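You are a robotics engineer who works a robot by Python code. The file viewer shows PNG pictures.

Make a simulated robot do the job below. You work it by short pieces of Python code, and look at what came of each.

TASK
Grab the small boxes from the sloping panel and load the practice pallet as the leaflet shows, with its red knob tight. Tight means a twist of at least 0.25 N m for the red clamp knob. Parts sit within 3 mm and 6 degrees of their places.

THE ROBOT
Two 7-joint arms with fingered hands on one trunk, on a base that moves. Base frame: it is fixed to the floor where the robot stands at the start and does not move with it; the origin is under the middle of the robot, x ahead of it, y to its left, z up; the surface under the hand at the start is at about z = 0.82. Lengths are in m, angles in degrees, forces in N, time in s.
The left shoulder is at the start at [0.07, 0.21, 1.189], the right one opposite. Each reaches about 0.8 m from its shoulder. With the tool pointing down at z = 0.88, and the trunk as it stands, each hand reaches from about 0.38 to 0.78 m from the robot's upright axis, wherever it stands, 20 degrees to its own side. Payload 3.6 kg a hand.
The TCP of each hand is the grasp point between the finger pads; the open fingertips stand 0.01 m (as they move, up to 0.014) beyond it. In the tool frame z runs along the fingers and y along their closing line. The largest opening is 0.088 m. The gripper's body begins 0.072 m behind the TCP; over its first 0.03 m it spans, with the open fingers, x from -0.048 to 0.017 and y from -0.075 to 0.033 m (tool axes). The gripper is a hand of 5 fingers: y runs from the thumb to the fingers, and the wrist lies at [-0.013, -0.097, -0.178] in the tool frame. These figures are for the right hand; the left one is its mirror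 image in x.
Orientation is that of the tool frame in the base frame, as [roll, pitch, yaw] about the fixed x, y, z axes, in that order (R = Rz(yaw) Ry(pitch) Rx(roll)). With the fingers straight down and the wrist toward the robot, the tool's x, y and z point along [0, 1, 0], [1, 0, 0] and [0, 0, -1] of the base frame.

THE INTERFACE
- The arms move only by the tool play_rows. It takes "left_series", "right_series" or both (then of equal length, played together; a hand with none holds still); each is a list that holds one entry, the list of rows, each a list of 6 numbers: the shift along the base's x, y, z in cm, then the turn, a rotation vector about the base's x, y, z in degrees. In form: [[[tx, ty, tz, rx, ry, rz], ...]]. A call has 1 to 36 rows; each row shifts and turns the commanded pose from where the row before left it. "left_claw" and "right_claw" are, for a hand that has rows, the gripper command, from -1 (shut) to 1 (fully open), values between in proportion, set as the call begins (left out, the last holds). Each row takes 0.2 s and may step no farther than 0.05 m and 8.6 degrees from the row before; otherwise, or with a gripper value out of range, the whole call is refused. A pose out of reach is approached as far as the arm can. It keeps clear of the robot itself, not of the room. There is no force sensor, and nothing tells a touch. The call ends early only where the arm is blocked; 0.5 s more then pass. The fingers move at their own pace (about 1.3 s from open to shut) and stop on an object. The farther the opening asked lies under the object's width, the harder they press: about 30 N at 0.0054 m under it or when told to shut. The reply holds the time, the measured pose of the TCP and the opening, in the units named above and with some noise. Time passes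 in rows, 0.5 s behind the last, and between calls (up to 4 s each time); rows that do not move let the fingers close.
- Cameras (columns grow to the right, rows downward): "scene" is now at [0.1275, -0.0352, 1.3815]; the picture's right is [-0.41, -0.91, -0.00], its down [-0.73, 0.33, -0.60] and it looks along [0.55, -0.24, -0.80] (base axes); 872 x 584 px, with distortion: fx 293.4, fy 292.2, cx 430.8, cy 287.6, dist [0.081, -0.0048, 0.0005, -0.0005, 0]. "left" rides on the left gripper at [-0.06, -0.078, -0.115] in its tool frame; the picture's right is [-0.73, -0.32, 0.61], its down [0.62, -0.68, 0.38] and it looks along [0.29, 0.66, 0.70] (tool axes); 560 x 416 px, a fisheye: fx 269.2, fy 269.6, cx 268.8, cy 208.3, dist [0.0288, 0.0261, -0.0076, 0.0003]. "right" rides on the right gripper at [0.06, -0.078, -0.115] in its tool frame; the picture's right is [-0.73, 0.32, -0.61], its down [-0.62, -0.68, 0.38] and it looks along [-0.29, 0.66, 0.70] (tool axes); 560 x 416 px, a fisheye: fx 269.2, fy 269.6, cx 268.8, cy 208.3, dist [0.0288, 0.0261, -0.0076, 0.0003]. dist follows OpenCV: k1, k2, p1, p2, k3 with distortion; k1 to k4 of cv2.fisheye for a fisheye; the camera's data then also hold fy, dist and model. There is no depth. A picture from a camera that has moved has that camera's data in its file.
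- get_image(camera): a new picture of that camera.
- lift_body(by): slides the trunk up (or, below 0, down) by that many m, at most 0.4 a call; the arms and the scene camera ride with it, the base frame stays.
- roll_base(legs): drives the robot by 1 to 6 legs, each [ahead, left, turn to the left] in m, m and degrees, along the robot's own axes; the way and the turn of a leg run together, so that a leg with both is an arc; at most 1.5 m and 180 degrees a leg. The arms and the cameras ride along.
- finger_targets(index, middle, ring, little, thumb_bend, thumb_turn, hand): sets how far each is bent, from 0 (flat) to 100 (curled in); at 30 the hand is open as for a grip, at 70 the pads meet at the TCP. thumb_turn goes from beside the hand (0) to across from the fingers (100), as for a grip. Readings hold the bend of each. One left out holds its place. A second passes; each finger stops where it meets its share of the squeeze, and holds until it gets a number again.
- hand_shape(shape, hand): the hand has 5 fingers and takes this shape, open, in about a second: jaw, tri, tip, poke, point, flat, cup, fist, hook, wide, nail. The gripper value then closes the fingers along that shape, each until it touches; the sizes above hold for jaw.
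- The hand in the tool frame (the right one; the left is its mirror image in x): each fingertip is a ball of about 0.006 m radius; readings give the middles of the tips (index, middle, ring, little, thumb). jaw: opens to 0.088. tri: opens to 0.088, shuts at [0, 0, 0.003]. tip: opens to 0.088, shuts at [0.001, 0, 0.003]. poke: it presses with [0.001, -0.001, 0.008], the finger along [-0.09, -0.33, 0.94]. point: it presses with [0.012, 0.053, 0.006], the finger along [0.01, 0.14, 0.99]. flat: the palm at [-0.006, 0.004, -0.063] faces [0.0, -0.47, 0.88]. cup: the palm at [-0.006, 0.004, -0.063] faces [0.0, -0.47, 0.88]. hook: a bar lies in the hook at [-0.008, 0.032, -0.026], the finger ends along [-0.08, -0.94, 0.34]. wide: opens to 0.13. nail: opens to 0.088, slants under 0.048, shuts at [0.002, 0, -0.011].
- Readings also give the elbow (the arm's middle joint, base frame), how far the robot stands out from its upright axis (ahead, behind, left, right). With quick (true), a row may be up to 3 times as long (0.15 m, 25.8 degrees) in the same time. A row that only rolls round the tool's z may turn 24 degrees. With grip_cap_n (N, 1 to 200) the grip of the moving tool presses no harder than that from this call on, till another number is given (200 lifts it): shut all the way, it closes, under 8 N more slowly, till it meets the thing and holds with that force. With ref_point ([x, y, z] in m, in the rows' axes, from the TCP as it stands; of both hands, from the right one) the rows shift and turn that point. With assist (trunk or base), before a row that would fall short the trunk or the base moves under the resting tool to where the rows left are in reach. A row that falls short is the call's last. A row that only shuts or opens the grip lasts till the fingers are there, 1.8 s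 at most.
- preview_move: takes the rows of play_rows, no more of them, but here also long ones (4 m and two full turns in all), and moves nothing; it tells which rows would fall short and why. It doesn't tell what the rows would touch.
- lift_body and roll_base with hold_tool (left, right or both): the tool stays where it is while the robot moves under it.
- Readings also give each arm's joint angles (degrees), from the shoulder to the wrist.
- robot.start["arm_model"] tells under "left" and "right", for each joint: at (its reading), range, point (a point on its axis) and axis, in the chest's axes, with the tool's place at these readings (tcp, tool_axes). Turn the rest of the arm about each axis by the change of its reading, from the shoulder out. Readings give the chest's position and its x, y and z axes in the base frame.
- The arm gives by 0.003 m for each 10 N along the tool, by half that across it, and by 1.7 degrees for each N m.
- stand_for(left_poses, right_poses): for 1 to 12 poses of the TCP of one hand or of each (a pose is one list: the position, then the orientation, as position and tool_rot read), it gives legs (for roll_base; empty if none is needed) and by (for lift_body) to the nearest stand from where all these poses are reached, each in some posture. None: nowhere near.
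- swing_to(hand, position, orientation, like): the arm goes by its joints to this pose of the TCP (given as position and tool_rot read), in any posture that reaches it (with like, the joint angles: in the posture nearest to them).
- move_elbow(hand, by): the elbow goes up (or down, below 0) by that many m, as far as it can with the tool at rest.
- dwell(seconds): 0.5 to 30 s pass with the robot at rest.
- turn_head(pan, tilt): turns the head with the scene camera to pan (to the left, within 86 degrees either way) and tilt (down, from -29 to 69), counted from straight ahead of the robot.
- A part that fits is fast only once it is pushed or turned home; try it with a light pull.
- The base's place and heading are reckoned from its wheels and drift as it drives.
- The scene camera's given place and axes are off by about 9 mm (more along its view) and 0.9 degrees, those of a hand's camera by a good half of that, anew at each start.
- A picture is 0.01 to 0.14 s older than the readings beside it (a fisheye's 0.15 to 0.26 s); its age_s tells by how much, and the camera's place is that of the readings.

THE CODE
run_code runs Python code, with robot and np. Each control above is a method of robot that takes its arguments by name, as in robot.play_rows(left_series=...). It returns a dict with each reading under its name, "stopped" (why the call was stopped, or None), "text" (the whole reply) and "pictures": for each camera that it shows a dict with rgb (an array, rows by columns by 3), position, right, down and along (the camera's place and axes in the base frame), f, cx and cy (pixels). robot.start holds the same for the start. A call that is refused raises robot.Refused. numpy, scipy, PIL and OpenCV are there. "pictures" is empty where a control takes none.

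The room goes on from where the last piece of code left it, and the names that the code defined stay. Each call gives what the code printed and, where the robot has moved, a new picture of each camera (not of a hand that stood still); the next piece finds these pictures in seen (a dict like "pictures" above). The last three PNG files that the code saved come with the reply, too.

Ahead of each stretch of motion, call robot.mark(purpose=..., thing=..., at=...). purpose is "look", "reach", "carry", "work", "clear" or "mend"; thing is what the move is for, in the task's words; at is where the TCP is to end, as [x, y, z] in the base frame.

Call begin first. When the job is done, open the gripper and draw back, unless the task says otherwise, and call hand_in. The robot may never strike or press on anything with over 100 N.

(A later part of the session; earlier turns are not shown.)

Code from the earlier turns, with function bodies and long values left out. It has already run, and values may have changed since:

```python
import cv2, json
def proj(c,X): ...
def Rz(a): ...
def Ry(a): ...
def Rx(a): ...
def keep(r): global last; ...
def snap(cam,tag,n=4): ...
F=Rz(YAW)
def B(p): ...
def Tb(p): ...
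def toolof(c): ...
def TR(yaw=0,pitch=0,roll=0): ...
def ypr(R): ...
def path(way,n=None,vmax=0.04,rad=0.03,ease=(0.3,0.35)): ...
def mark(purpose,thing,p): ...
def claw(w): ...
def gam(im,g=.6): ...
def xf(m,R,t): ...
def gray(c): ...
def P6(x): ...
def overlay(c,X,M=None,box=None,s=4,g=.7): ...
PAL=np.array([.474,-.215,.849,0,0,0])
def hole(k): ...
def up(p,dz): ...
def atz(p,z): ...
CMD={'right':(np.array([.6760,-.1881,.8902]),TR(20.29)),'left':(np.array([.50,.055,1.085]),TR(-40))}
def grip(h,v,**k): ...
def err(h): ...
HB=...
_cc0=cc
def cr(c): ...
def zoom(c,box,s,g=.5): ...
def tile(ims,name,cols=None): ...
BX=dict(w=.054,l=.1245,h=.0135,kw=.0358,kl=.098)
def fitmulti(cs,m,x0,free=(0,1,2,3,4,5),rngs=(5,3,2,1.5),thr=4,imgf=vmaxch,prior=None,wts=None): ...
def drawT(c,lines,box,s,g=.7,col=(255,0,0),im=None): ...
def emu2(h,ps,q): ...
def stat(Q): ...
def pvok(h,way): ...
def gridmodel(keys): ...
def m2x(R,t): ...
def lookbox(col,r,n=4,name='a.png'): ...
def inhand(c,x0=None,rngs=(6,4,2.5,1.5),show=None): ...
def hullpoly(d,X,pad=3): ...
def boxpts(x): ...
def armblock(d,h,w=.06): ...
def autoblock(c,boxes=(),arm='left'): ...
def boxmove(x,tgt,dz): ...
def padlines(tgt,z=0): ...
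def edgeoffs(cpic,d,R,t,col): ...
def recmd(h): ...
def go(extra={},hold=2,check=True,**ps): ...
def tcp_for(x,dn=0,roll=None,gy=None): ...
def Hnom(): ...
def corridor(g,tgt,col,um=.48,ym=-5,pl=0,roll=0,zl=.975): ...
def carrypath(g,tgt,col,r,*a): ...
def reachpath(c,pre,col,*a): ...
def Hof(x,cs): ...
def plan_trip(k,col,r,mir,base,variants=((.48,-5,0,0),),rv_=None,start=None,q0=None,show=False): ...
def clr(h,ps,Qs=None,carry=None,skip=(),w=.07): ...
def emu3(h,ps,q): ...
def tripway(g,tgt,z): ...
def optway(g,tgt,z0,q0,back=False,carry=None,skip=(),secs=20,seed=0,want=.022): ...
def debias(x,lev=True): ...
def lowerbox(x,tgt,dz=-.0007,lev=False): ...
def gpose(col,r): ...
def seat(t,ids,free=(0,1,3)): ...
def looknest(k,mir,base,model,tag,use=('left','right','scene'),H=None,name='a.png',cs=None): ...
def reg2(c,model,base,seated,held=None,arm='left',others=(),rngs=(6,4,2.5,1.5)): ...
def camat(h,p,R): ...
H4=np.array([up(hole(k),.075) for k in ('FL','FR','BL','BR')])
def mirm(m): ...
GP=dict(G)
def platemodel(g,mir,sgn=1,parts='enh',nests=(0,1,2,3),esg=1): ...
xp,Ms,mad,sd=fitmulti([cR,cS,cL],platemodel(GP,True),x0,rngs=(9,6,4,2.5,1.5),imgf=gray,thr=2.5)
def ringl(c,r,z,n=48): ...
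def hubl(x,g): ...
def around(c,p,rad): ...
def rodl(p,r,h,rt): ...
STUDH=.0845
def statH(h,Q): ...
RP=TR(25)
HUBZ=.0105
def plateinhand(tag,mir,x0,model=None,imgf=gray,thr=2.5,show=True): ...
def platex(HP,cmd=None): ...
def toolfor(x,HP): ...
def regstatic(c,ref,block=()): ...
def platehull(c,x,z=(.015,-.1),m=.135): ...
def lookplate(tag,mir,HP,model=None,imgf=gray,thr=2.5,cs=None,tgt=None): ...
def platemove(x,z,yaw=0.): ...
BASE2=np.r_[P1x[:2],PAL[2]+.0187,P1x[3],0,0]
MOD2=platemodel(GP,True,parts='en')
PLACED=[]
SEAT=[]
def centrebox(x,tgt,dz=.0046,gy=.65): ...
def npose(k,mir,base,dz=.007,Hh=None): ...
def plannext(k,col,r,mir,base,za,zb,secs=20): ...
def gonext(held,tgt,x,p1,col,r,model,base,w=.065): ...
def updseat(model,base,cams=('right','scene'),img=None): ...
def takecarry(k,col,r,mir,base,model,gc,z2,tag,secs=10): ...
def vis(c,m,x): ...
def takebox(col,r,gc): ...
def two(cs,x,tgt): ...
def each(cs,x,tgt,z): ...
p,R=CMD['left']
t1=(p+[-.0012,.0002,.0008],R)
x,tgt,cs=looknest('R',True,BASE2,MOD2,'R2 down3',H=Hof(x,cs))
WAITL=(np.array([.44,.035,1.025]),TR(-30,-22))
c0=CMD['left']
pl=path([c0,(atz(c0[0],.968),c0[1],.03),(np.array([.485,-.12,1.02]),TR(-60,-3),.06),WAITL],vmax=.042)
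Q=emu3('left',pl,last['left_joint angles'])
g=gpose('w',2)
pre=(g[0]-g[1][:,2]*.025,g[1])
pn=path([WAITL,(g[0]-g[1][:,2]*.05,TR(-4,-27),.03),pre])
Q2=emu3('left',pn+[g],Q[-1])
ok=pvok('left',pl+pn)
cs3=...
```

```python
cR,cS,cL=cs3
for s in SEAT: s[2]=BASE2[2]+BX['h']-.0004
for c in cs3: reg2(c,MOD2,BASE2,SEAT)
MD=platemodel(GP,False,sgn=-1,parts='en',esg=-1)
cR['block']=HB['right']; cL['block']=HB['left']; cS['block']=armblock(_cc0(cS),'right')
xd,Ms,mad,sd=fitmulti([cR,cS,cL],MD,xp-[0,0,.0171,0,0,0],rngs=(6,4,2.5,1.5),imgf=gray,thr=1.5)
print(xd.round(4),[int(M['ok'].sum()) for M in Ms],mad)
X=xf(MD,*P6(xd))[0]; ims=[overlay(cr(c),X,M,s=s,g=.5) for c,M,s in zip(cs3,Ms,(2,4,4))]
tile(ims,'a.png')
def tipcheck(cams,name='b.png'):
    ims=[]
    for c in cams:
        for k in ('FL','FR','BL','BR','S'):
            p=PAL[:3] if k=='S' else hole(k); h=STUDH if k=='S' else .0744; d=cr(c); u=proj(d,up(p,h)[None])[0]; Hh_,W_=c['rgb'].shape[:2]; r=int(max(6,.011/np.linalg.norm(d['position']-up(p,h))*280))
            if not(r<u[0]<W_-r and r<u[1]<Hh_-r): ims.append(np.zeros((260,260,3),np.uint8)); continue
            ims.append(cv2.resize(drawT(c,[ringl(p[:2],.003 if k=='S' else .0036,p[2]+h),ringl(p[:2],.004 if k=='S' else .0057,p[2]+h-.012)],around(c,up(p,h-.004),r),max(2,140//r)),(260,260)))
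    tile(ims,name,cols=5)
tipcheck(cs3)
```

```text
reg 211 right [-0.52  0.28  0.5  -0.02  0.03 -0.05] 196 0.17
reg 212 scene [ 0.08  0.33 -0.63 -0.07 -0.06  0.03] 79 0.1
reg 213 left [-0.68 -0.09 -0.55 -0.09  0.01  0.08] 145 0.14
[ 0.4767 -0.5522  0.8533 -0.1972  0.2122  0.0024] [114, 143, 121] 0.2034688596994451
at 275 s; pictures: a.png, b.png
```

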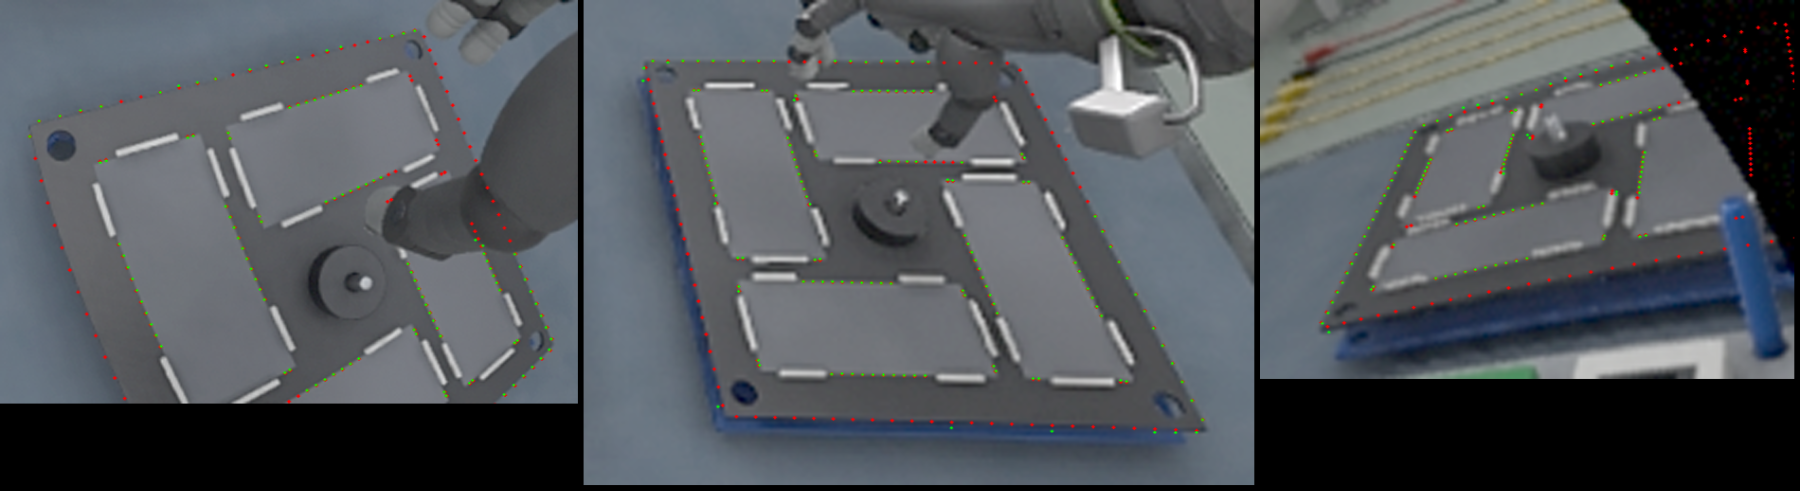

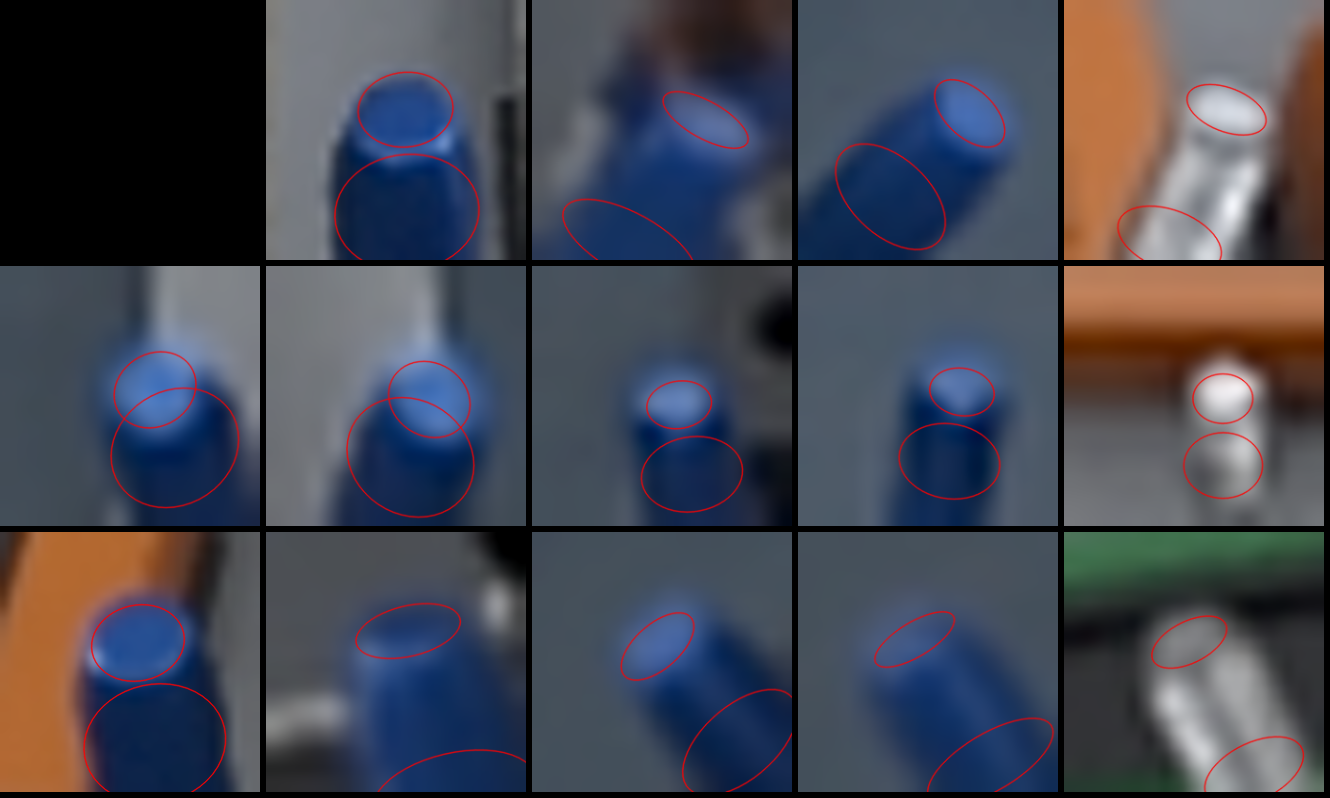

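```python
REFL,REFS=cL,cS; xd[4:]=0
mark('reach','dark plate',up(xd[:3],HUBZ))
pre=(up(xd[:3],HUBZ+.022)+[-.001,0,0],RP)
pr=path([CMD['right'],(up(pre[0],.03),RP,.03),pre]); Q=emu3('right',pr,last['right_joint angles']); print(statH('right',Q),Q[-1].round())
go(dict(right_claw=claw(.056)),right=pr); err('right')
c=snap('right','hub2 pre',6); c['block']=HB['right']
y,Ms,mad,sd=fitmulti([c],MD,xd,rngs=(6,4,2.5,1.5),imgf=gray,thr=1.5,prior=[.003,.003,.003,.5,.3,.3])
print(((y-xd)*[1e3,1e3,1e3,1,1,1]).round(2),int(Ms[0]['ok'].sum()),mad)
p,R=toolof(c); p=Tb(p); R=F.T@R; print('to go',((up(y[:3],HUBZ)-p)*1e3).round(1))
tile([overlay(cr(c),xf(MD,*P6(y))[0],Ms[0],box=(0,0,560,416),s=2,g=.55),drawT(c,hubl(y,GP),around(c,up(y[:3],.01),60),6,g=.5)],'a.png')
```

```text
margin 26(j4) travel 100 maxstep 6 [  81.   80. -120.  100.   64.  -16.   22.]
right at [ 0.4751 -0.5513  0.887 ] [25.2 -0.1 -0.1] meas-cmd mm [-0.6  0.9  1.2] deg [-0.05 -0.18  0.21] w 0.0542 q [79, 81, -118, 102, 62, -17, 22] t 276.1
[-0.45  0.14 -0.15  0.2  -0.06 -0.12] 118 0.2851153227174471
to go [  1.2  -0.8 -23.3]
at 276 s; pictures: scene, right, a.png
```

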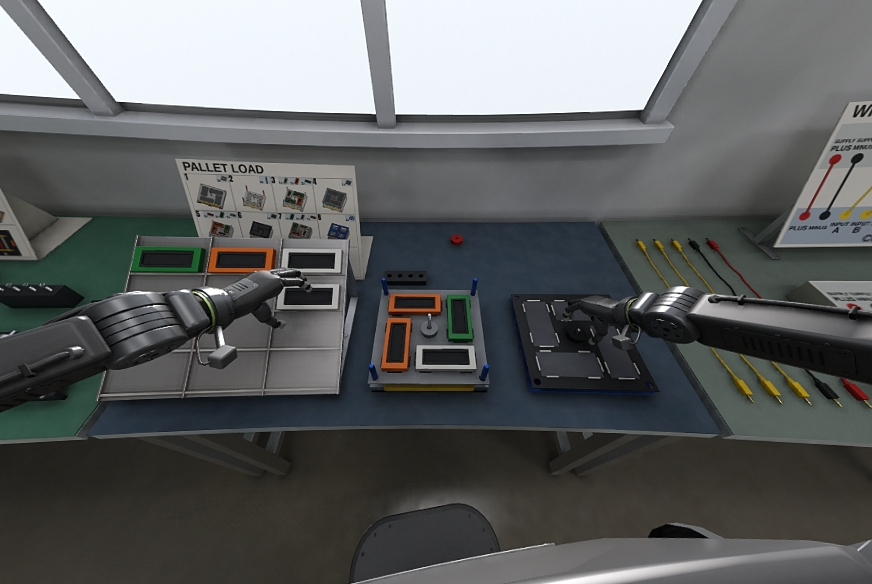

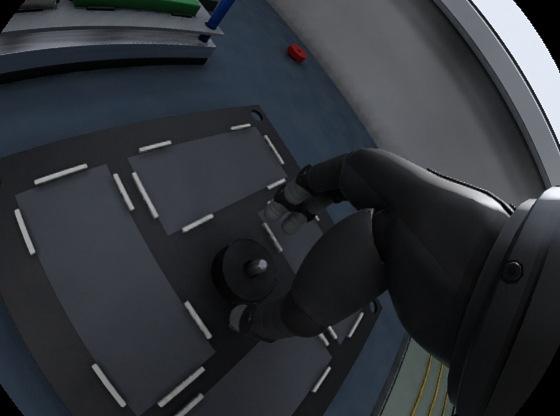

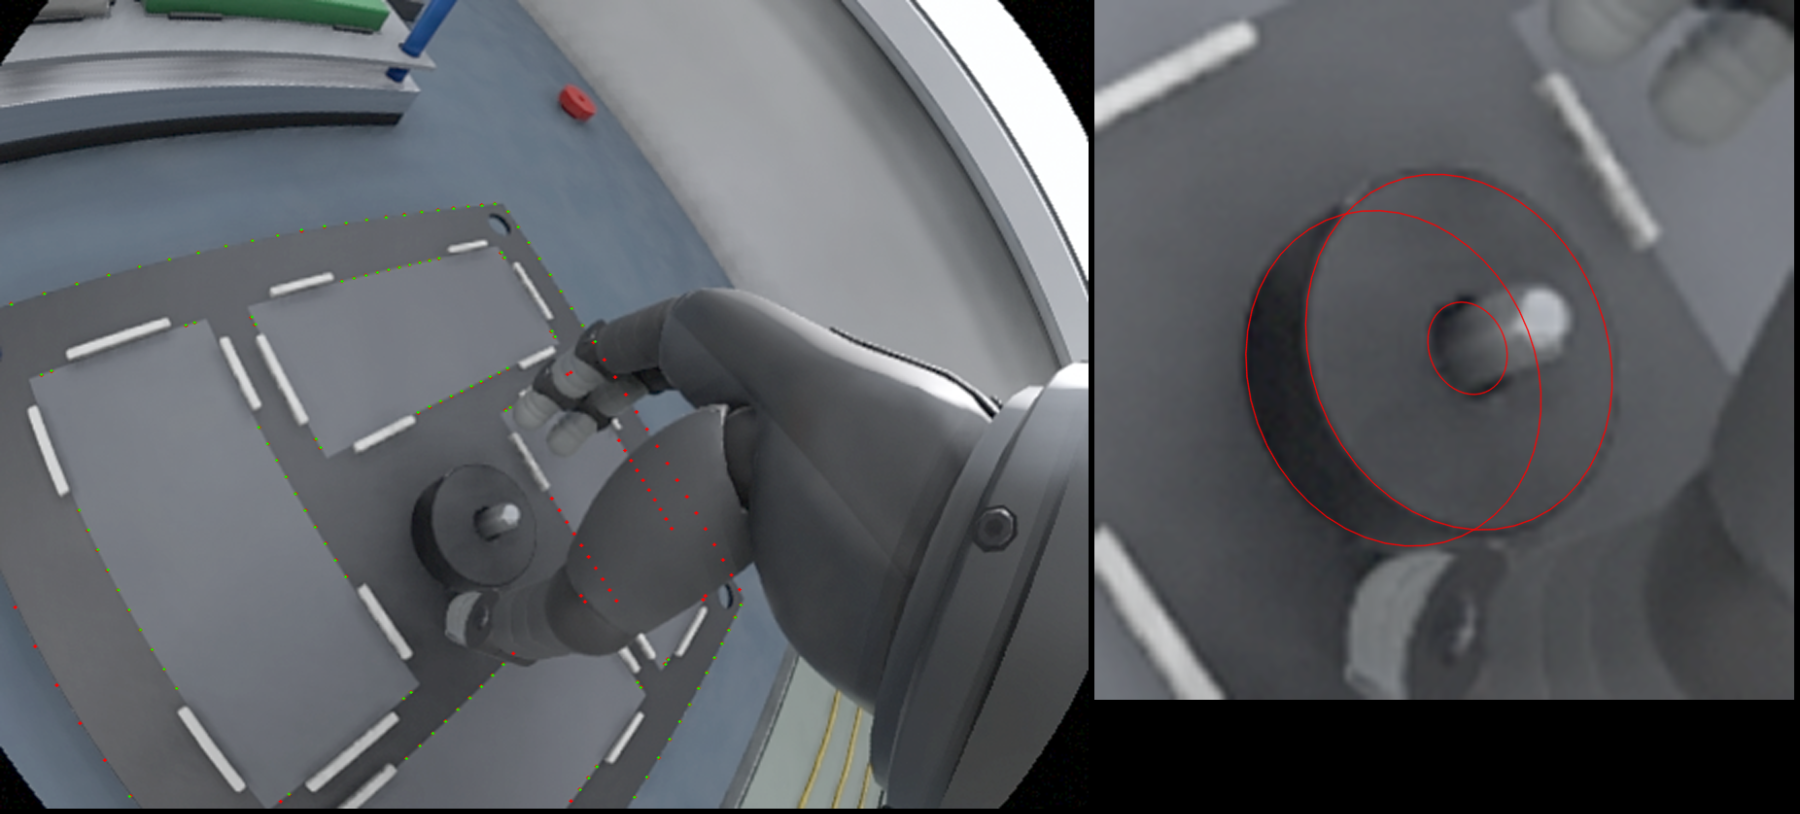

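```python
d=up(y[:3],HUBZ)+RP@np.array([.001,.0005,0])-p; g=(CMD['right'][0]+d,RP)
go(dict(right_claw=claw(.049)),right=path([CMD['right'],(up(g[0],.012),RP,.004),g],n=4),hold=1)
go(dict(right_claw=-1.,grip_cap_n=16),right=[CMD['right']],hold=4); err('right'); print(last['right_fingertips'])
y,HP,c=plateinhand('dark held',False,xd,model=MD,thr=1.5)
```

```text
right at [ 0.4776 -0.5526  0.863 ] [25.2 -0.  -0.1] meas-cmd mm [ 0.6 -0.7  0.5] deg [-0.12 -0.1   0.23] w 0.03 q [80, 78, -123, 99, 55, -12, 30] t 279.4
[[0.0073, 0.0213, 0.0025], [-0.008, 0.0209, 0.0032], [-0.0209, -0.0048, -0.0541], [-0.0305, -0.0064, -0.0581], [0.0001, -0.0222, 0.0016]]
plate [ 0.4768 -0.5534  0.8536 -1.4483  0.1072 -0.1006] 113 0.33 in tool mm [-0.4 -1.1  9.5] tilt vs tool [-1.68  0.21  0.01]
at 279 s; pictures: scene, right, a.png
```

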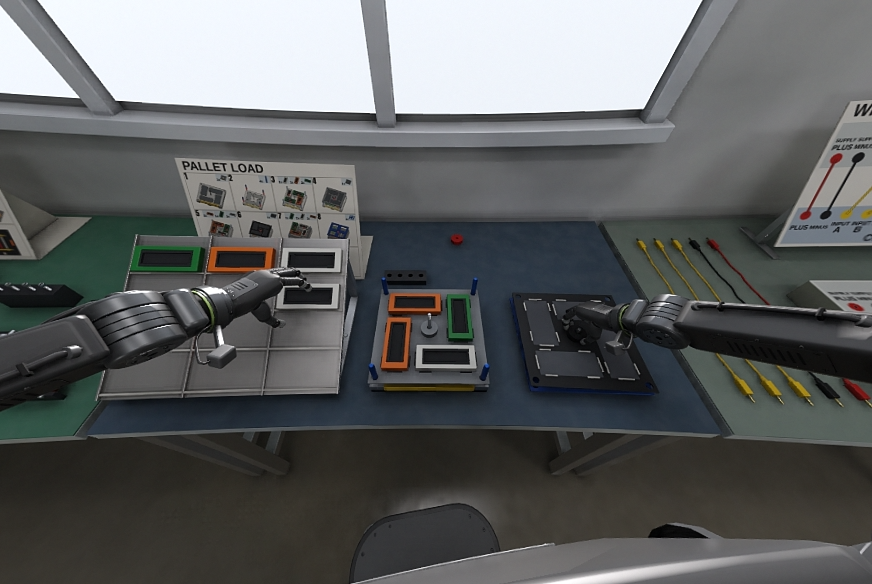

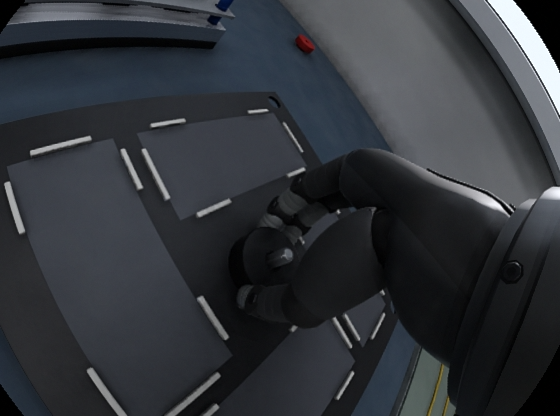

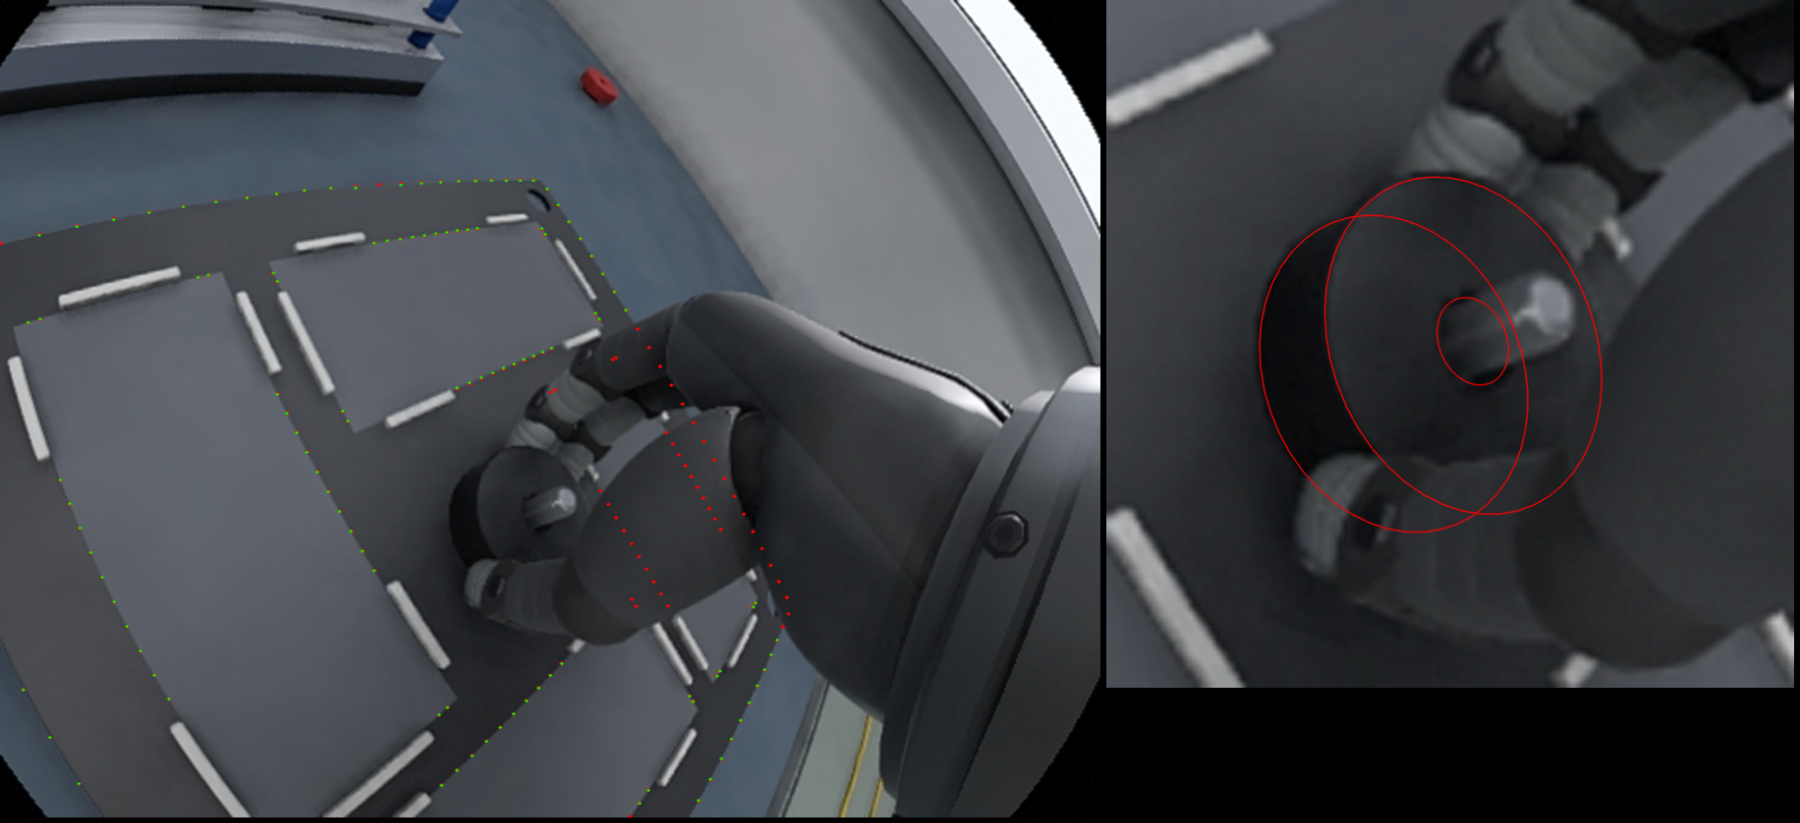

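```python
def carryplate(HP,name,zend,extra=(-.7,.2,.8)):
    Hq=(RP.T@Rz(extra[0])@Ry(extra[1])@Rx(extra[2])@RP@HP[0],HP[1]+[-.0008,.0003,.0003])
    tg=toolfor(np.r_[PAL[:2]+[-.0004,.0003],PAL[2]+STUDH+.0035+.008,PAL[3],0,0],Hq); c0=CMD['right']; print(tg[0],ypr(tg[1]))
    pr=path([c0,(atz(c0[0],.935),c0[1],.022),(np.array([c0[0][0],c0[0][1]+.05,.982]),c0[1],.04),(np.array([tg[0][0],tg[0][1]-.012,.978]),tg[1],.015),tg],vmax=.032,ease=(.35,.35))
    Q=emu3('right',pr,last['right_joint angles']); print(len(pr),statH('right',Q),np.array([p[1:] for p,R in pr]).round(3).tolist())
    mark('carry',name,atz(PAL[:3],zend)); go(right=pr,hold=4); err('right'); return Hq
HP=carryplate(HP,'dark plate',.897)
x,HP,cs=lookplate('dark above',False,HP,model=MD,thr=1.5)
```

```text
[ 0.4775 -0.2105  0.9562] [27.1882 -0.0165 -0.918 ]
20 margin 21(j3) travel 308 maxstep 9 [[-0.552, 0.863], [-0.552, 0.866], [-0.552, 0.877], [-0.552, 0.895], [-0.552, 0.918], [-0.543, 0.941], [-0.523, 0.962], [-0.498, 0.976], [-0.468, 0.981], [-0.436, 0.981], [-0.404, 0.981], [-0.373, 0.98], [-0.342, 0.98], [-0.31, 0.979], [-0.28, 0.979], [-0.253, 0.978], [-0.23, 0.977], [-0.218, 0.969], [-0.212, 0.959], [-0.211, 0.956]]
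right at [ 0.478  -0.2096  0.9569] [27.1  0.  -0.9] meas-cmd mm [0.5 1.  0.7] deg [ 0.04  0.05 -0.09] w 0.029 q [81, 36, -105, 113, 37, -60, 75] t 284.9
static 216 left 29 shift mm [ 1.13  0.11 -0.57] deg [-0.06   0.046 -0.016] mad 0.13
static 217 scene 205 shift mm [ 1.6   0.89 -0.74] deg [-0.04   0.078  0.031] mad 0.15
plate-pallet [ 0.49  0.89 95.78  0.47  0.29 -0.51] sd [0.11 0.15 0.11 0.07 0.07 0.06] [94, 97] 0.25
    left alone [ 0.25  1.43 96.1   0.49  0.32 -0.47]
    scene alone [-0.51  0.43 97.99  0.3   0.27 -0.5 ]
    right (by readings) [-0.3   1.49 96.98  0.4   0.45 -0.42] in tool [-0.9 -1.   9.5] [-1.88  0.83  0.36]
at 285 s; pictures: scene, right, a.png
```

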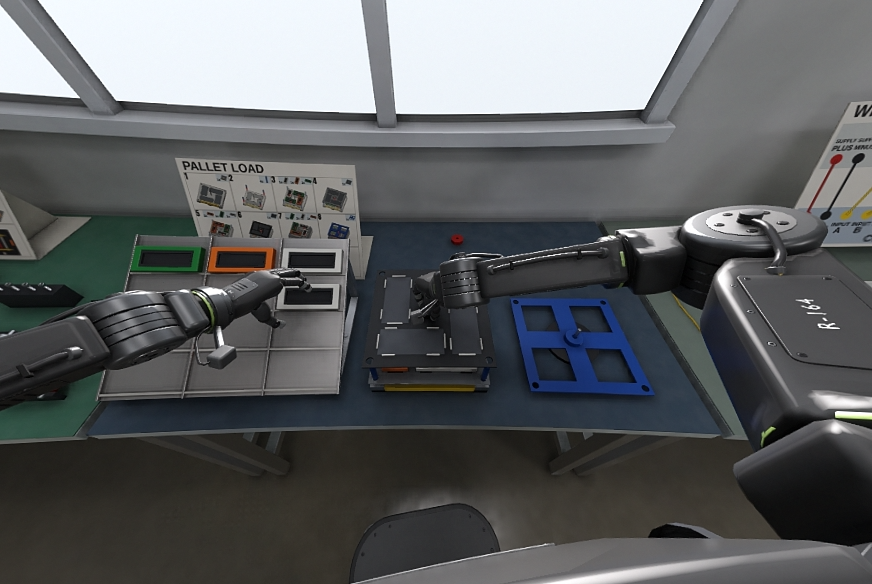

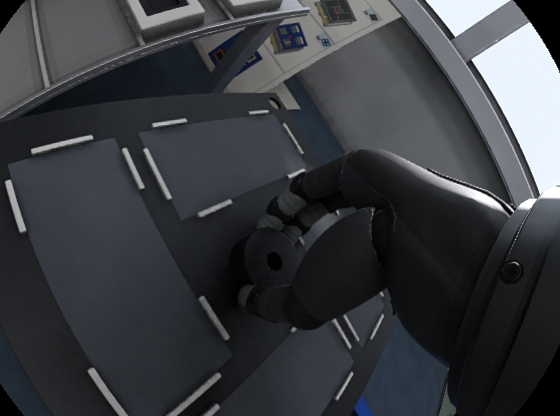

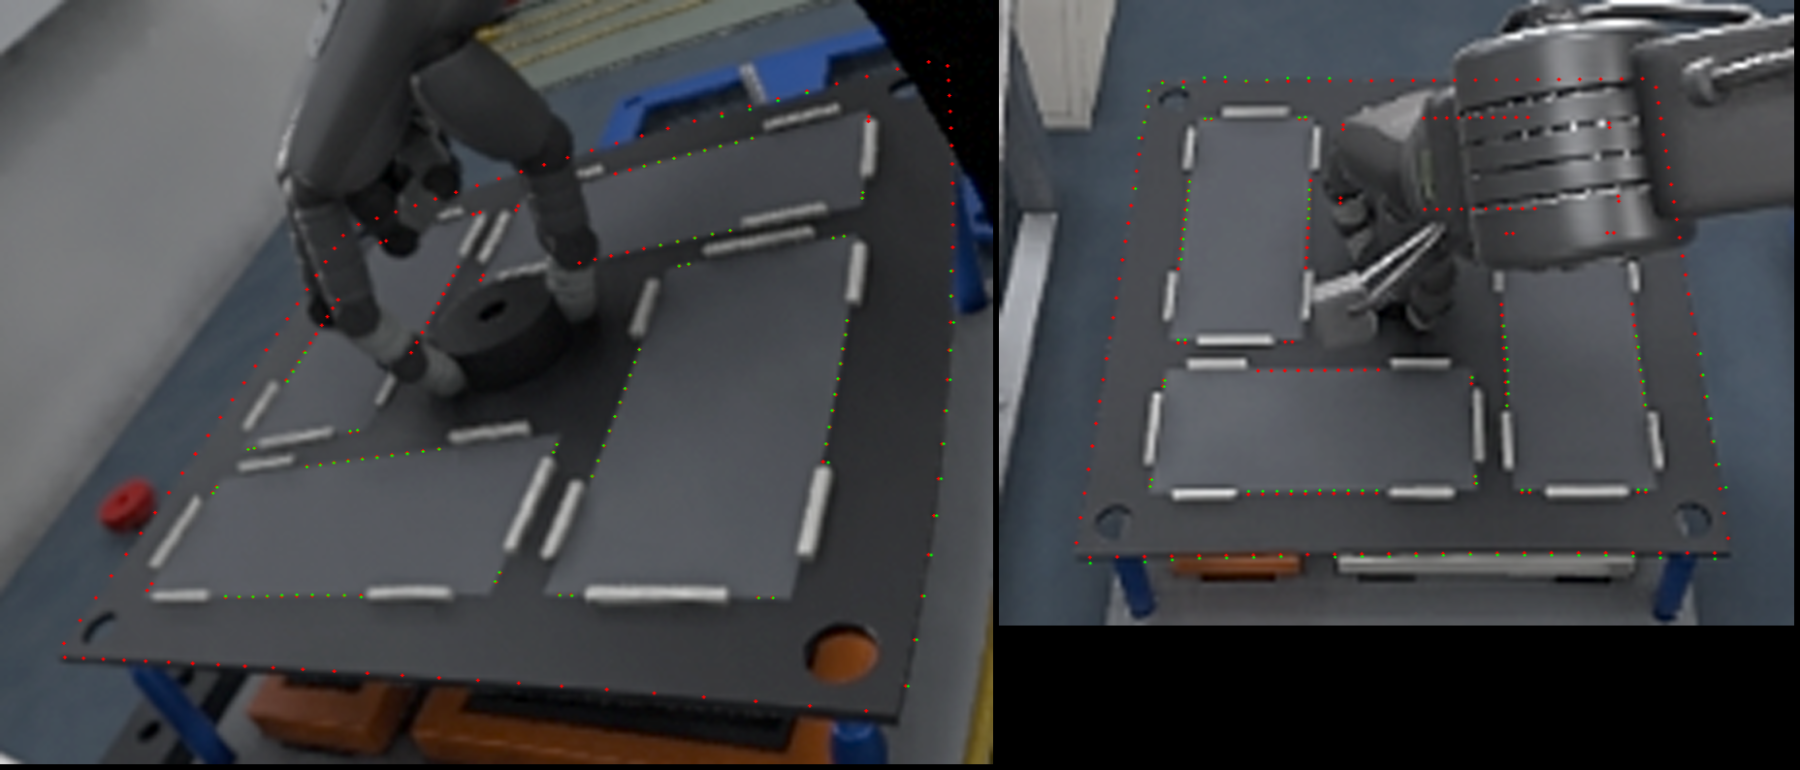

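```python
xx=np.r_[PAL[:3]+[.0001,.0007,.096],PAL[3]+.35,.25,-.45]
t1=platemove(xx,.0815); print((t1[0]-CMD['right'][0])*1e3,ypr(t1[1])); mid=(atz(t1[0],CMD['right'][0][2]-.003),t1[1])
go(right=[CMD['right'],mid]+path([mid,t1],n=4)[1:],hold=3); err('right')
MD2=platemodel(GP,False,sgn=-1,parts='n')
x,HP,cs=lookplate('dark stud',False,HP,model=MD2,thr=1.2)
```

```text
[ -0.1357  -0.7737 -14.4933] [26.8361 -0.4437 -0.6308]
right at [ 0.478  -0.2115  0.9426] [26.6 -0.6 -0.6] meas-cmd mm [ 0.6 -0.2  0.9] deg [ 0.1  -0.17 -0.2 ] w 0.0295 q [80, 36, -107, 112, 34, -59, 77] t 286.5
static 219 left 31 shift mm [ 1.06 -0.02 -0.61] deg [-0.05   0.041 -0.013] mad 0.08
static 220 scene 238 shift mm [ 1.45  0.93 -0.39] deg [-0.045  0.068  0.029] mad 0.12
plate-pallet [-0.21 -0.57 82.18 -0.47 -0.05  0.07] sd [0.05 0.05 0.05 0.03 0.03 0.03] [79, 55] 0.12
    left alone [-0.07 -1.01 81.87 -0.5  -0.06  0.01]
    scene alone [ 0.1  -0.53 82.28 -0.45 -0.05  0.1 ]
    right (by readings) [-0.37 -0.41 82.9  -0.47 -0.2   0.11] in tool [-0.9 -1.1  9.2] [-2.29  0.66  0.38]
at 287 s; pictures: scene, right, a.png
```

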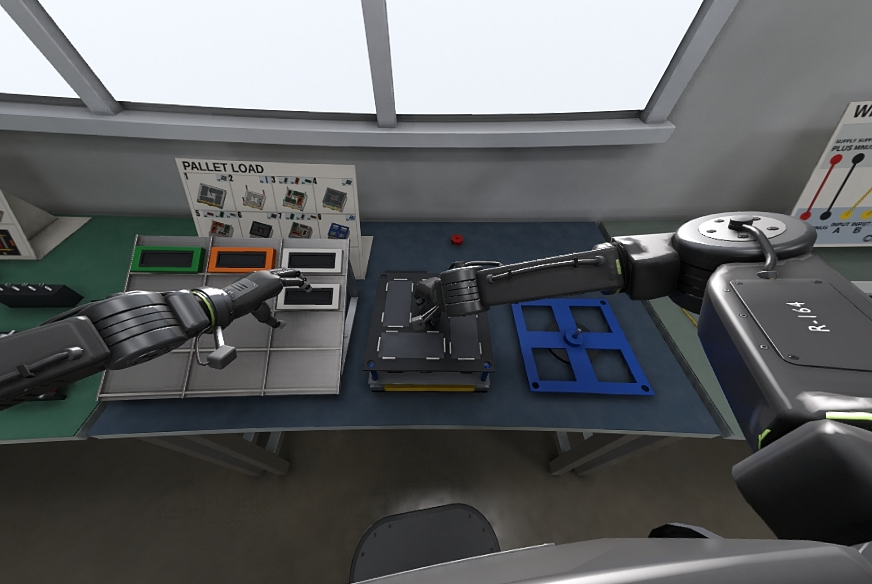

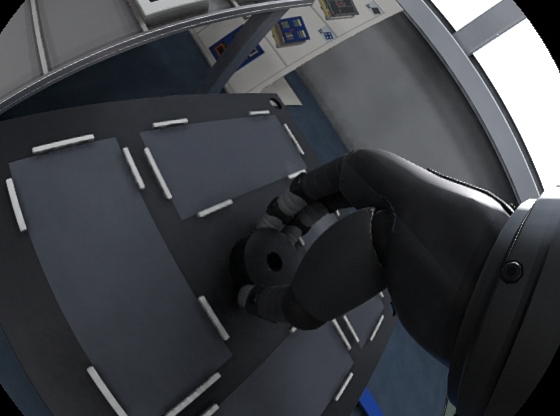

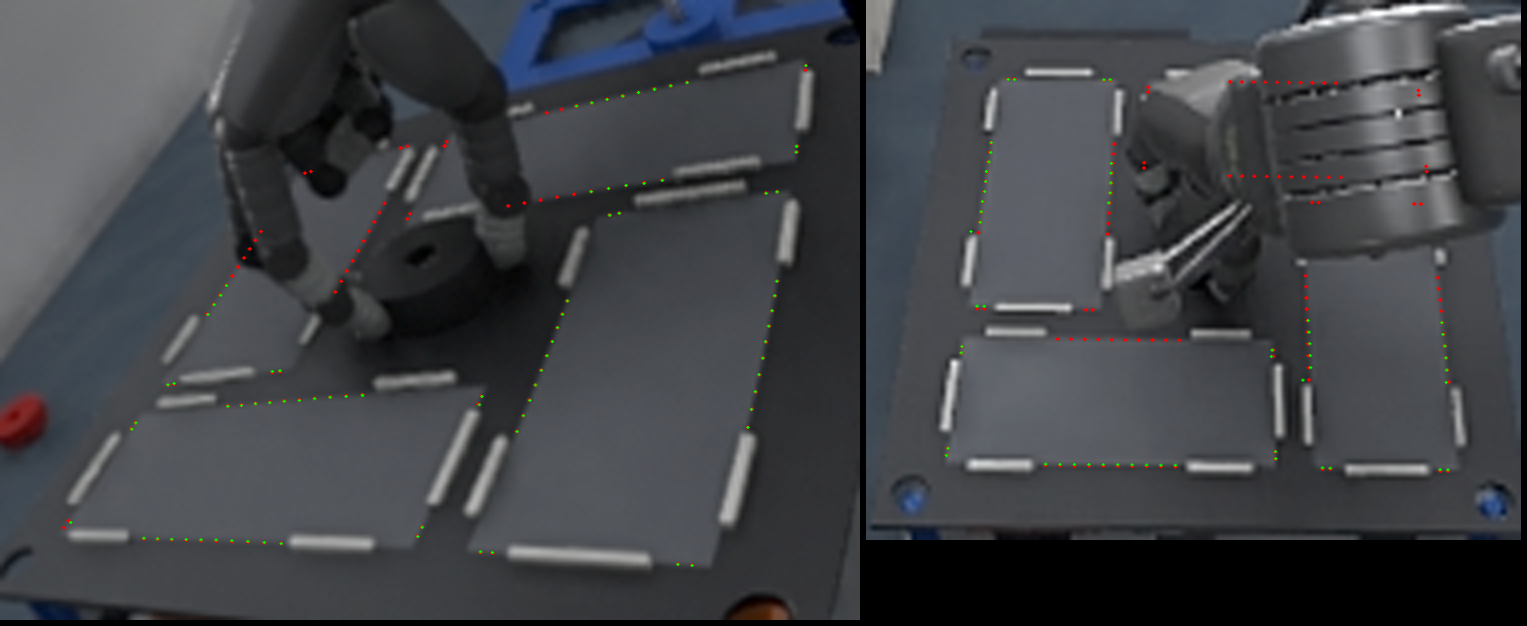

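```python
xx=x.copy(); xx[3]=PAL[3]-.3
t1=platemove(xx,.064); mid=(atz(t1[0],CMD['right'][0][2]-.002),t1[1]); go(right=[CMD['right']]+path([mid,t1],n=5)); err('right')
x,HP,cs=lookplate('dark posts',False,HP,model=MD2,thr=1.2)
tile([zoom(cs[0],(320,20,560,250),3,.6),zoom(cs[1],(355,260,505,400),5,.6),cv2.resize(gam(cs[2]['rgb'],.5),None,fx=1,fy=1)],'a.png')
```

```text
right at [ 0.4772 -0.2098  0.9239] [27.3 -0.5 -0.7] meas-cmd mm [-0.4  1.   0.4] deg [ 0.02 -0.11  0.16] w 0.0295 q [77, 36, -107, 110, 32, -58, 77] t 288.2
static 222 left 32 shift mm [ 1.1   0.11 -0.45] deg [-0.057  0.057 -0.022] mad 0.11
static 223 scene 236 shift mm [ 1.75  0.87 -0.6 ] deg [-0.039  0.072  0.019] mad 0.1
plate-pallet [-0.85  0.33 63.91 -1.12 -0.13 -0.18] sd [0.06 0.06 0.06 0.04 0.04 0.04] [81, 53] 0.14
    left alone [-0.79 -0.01 63.66 -1.2  -0.13 -0.23]
    scene alone [-0.42  0.4  63.97 -1.04 -0.16 -0.16]
    right (by readings) [-1.25  1.47 64.19 -0.95 -0.3  -0.23] in tool [-0.7 -1.1  9.2] [-3.42  0.46  0.18]
at 288 s; pictures: scene, right, a.png
```

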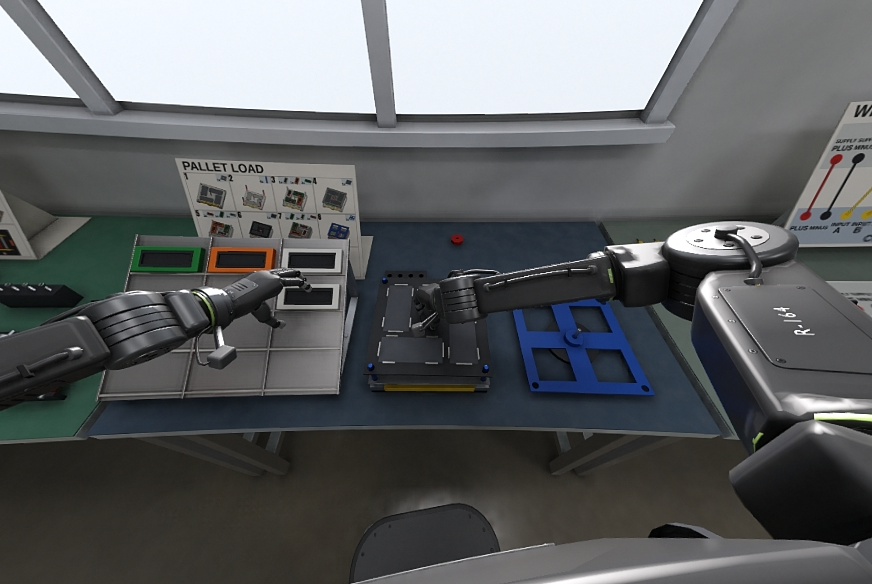

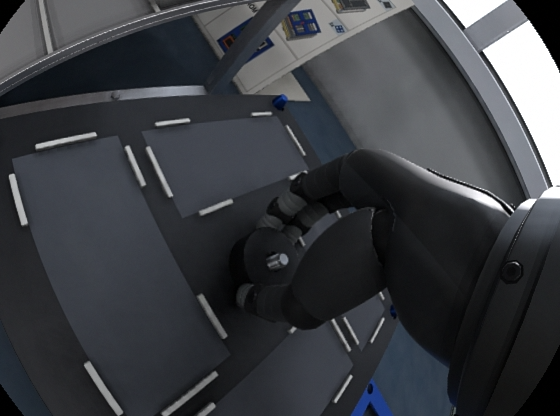

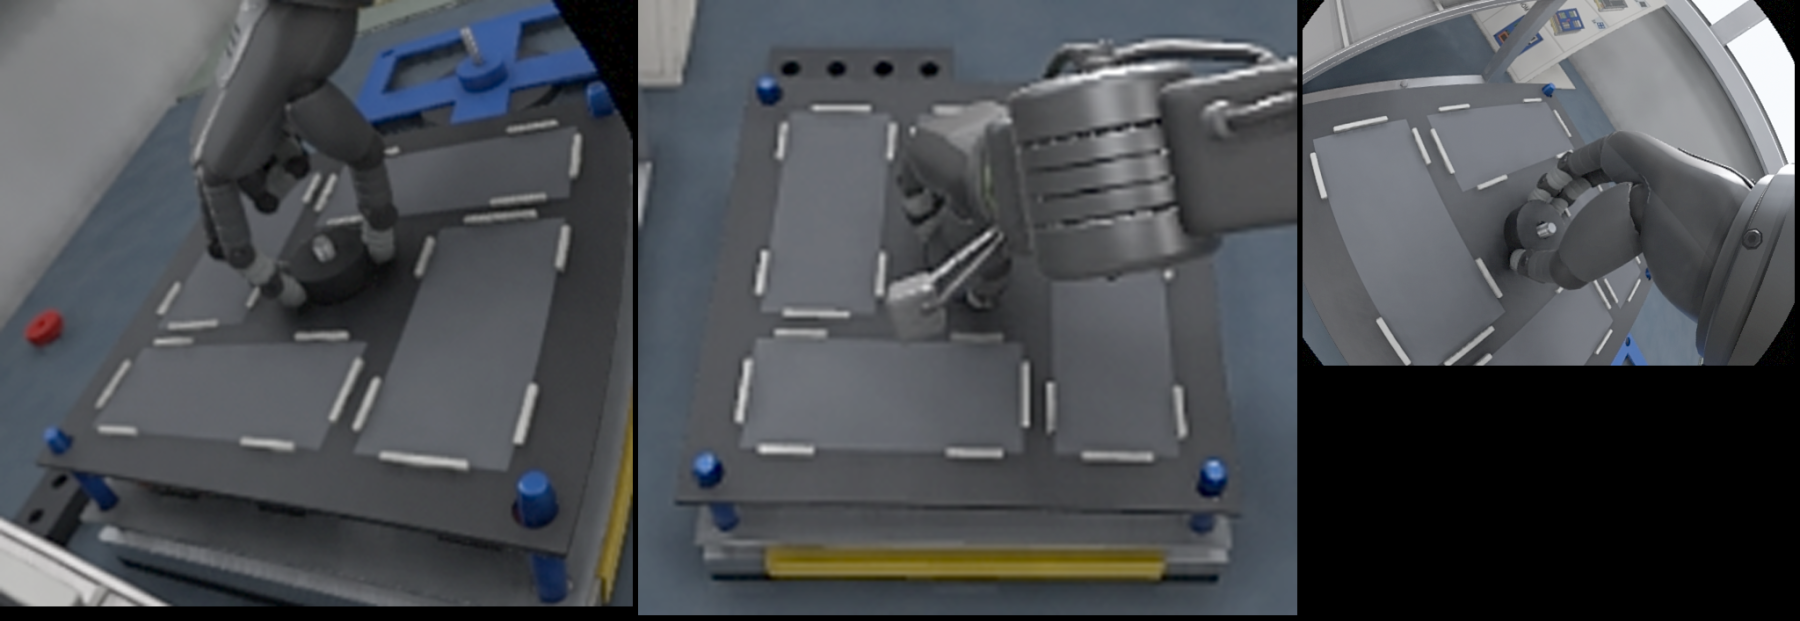

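```python
xx=x.copy(); xx[3]=PAL[3]-.85; xx[0]+=.0002
t1=platemove(xx,.0358); mid=(atz(t1[0],CMD['right'][0][2]-.002),t1[1]); go(right=[CMD['right']]+path([mid,t1],n=7,ease=(.25,.5))); err('right')
x,HP,cs=lookplate('dark down',False,HP,model=MD2,thr=1.2)
tile([zoom(cs[0],(320,20,560,290),3,.6),zoom(cs[1],(355,260,505,400),5,.6)],'a.png')
```

```text
right at [ 0.4786 -0.2098  0.8974] [27.7 -0.4 -0.7] meas-cmd mm [0.4 1.3 2. ] deg [-0.19 -0.18 -0.32] w 0.0295 q [74, 35, -108, 107, 29, -55, 77] t 290.4
static 225 left 36 shift mm [ 0.57 -0.15 -0.53] deg [-0.024 -0.009  0.002] mad 0.1
static 226 scene 180 shift mm [ 0.36  0.69 -0.35] deg [-0.04   0.027  0.029] mad 0.15
plate-pallet [ 0.57 -0.06 37.67 -0.85  0.06  0.03] sd [0.06 0.06 0.07 0.04 0.04 0.04] [83, 55] 0.14
    left alone [ 0.66 -0.43 37.35 -0.92  0.05 -0.02]
    scene alone [ 1.    0.01 37.71 -0.68  0.03  0.04]
    right (by readings) [ 0.13  1.31 38.07 -0.92 -0.05 -0.08] in tool [-0.7 -1.2  8.9] [-3.76  0.65  0.36]
at 290 s; pictures: scene, right, a.png
```

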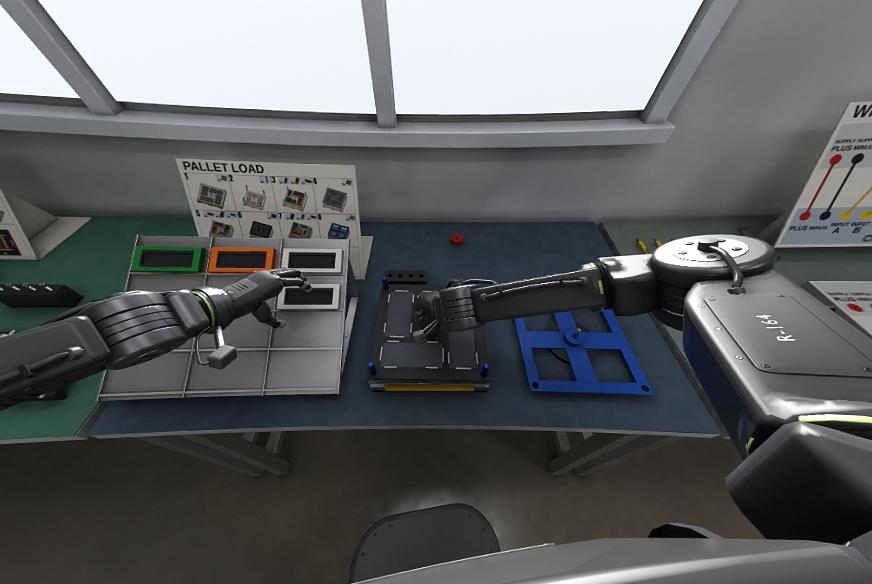

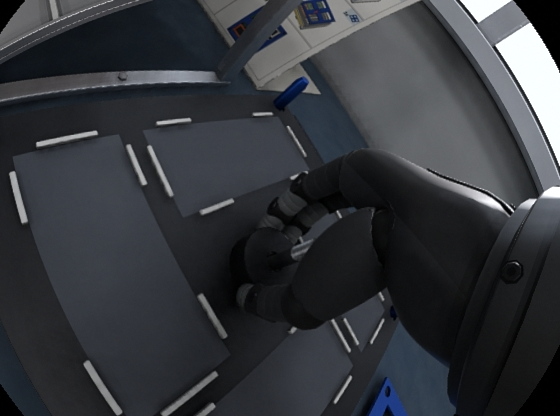

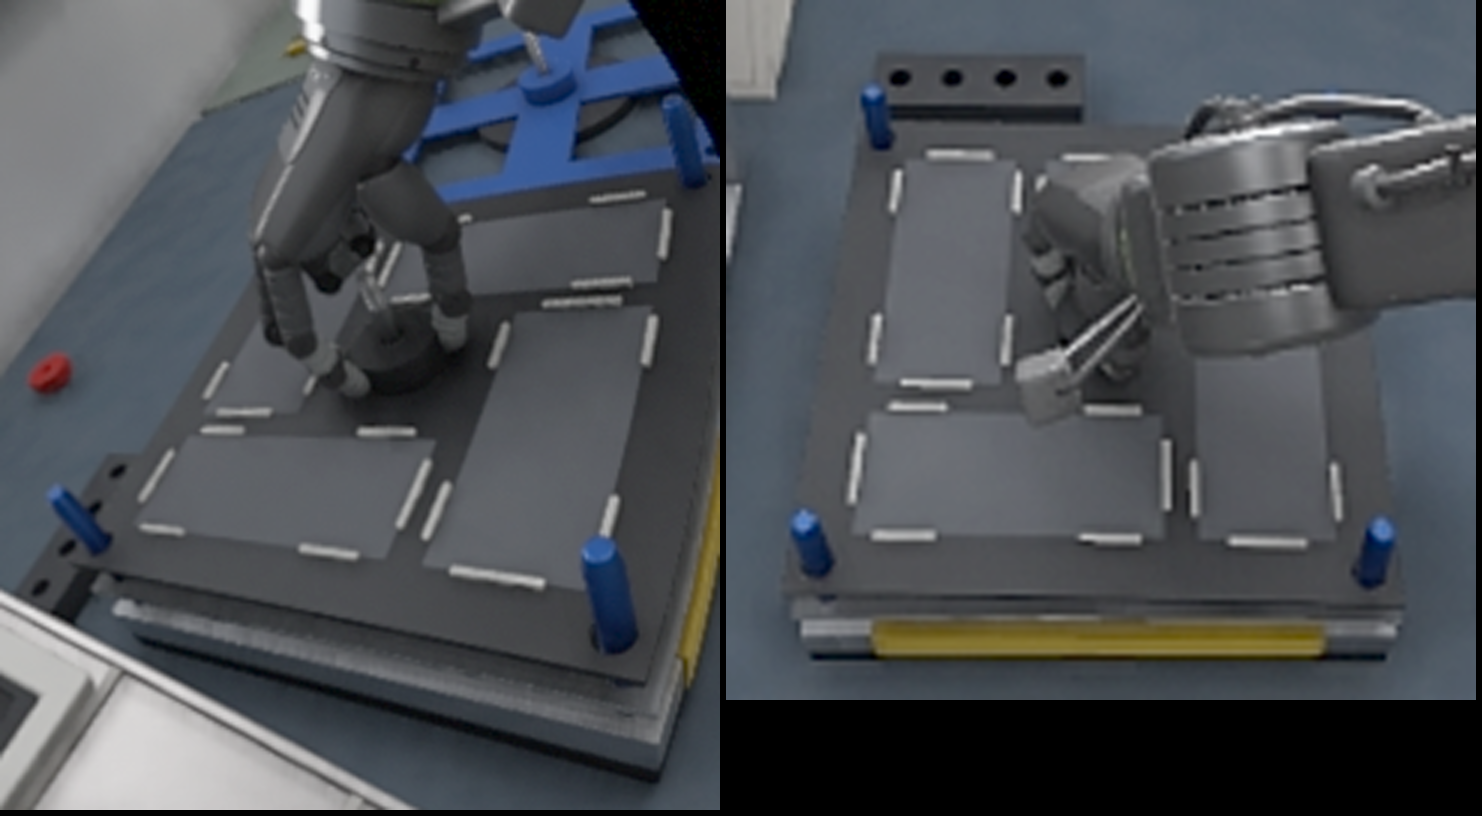

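```python
p,R=CMD['right']; t1=(p+[-.0003,0,.0028],Rz(.7)@R)
go(right=path([CMD['right'],(p+[0,0,.0024],R,.0005),t1],n=3),hold=3); err('right')
x,HP,cs=lookplate('dark square',False,HP,model=MD2,thr=1.2)
```

```text
right at [ 0.4782 -0.2112  0.8994] [28.5 -0.4 -0.8] meas-cmd mm [ 0.2 -0.1  1.2] deg [-0.25 -0.18 -0.17] w 0.0295 q [74, 35, -108, 107, 29, -54, 76] t 291.8
static 228 left 35 shift mm [ 0.67 -0.13 -0.25] deg [-0.027 -0.005  0.003] mad 0.12
static 229 scene 168 shift mm [ 1.4   0.64 -0.21] deg [-0.041  0.078  0.034] mad 0.18
plate-pallet [ 0.04 -1.06 38.67 -0.04  0.24  0.21] sd [0.06 0.07 0.08 0.04 0.05 0.04] [83, 53] 0.15
    left alone [ 0.39 -1.95 37.85 -0.07  0.2   0.07]
    scene alone [ 0.63 -0.97 38.71  0.02  0.2   0.22]
    right (by readings) [-0.28 -0.11 39.65 -0.13 -0.08  0.09] in tool [-0.7 -1.2  9.3] [-3.83  0.61  0.61]
at 292 s; pictures: scene, a.png
```

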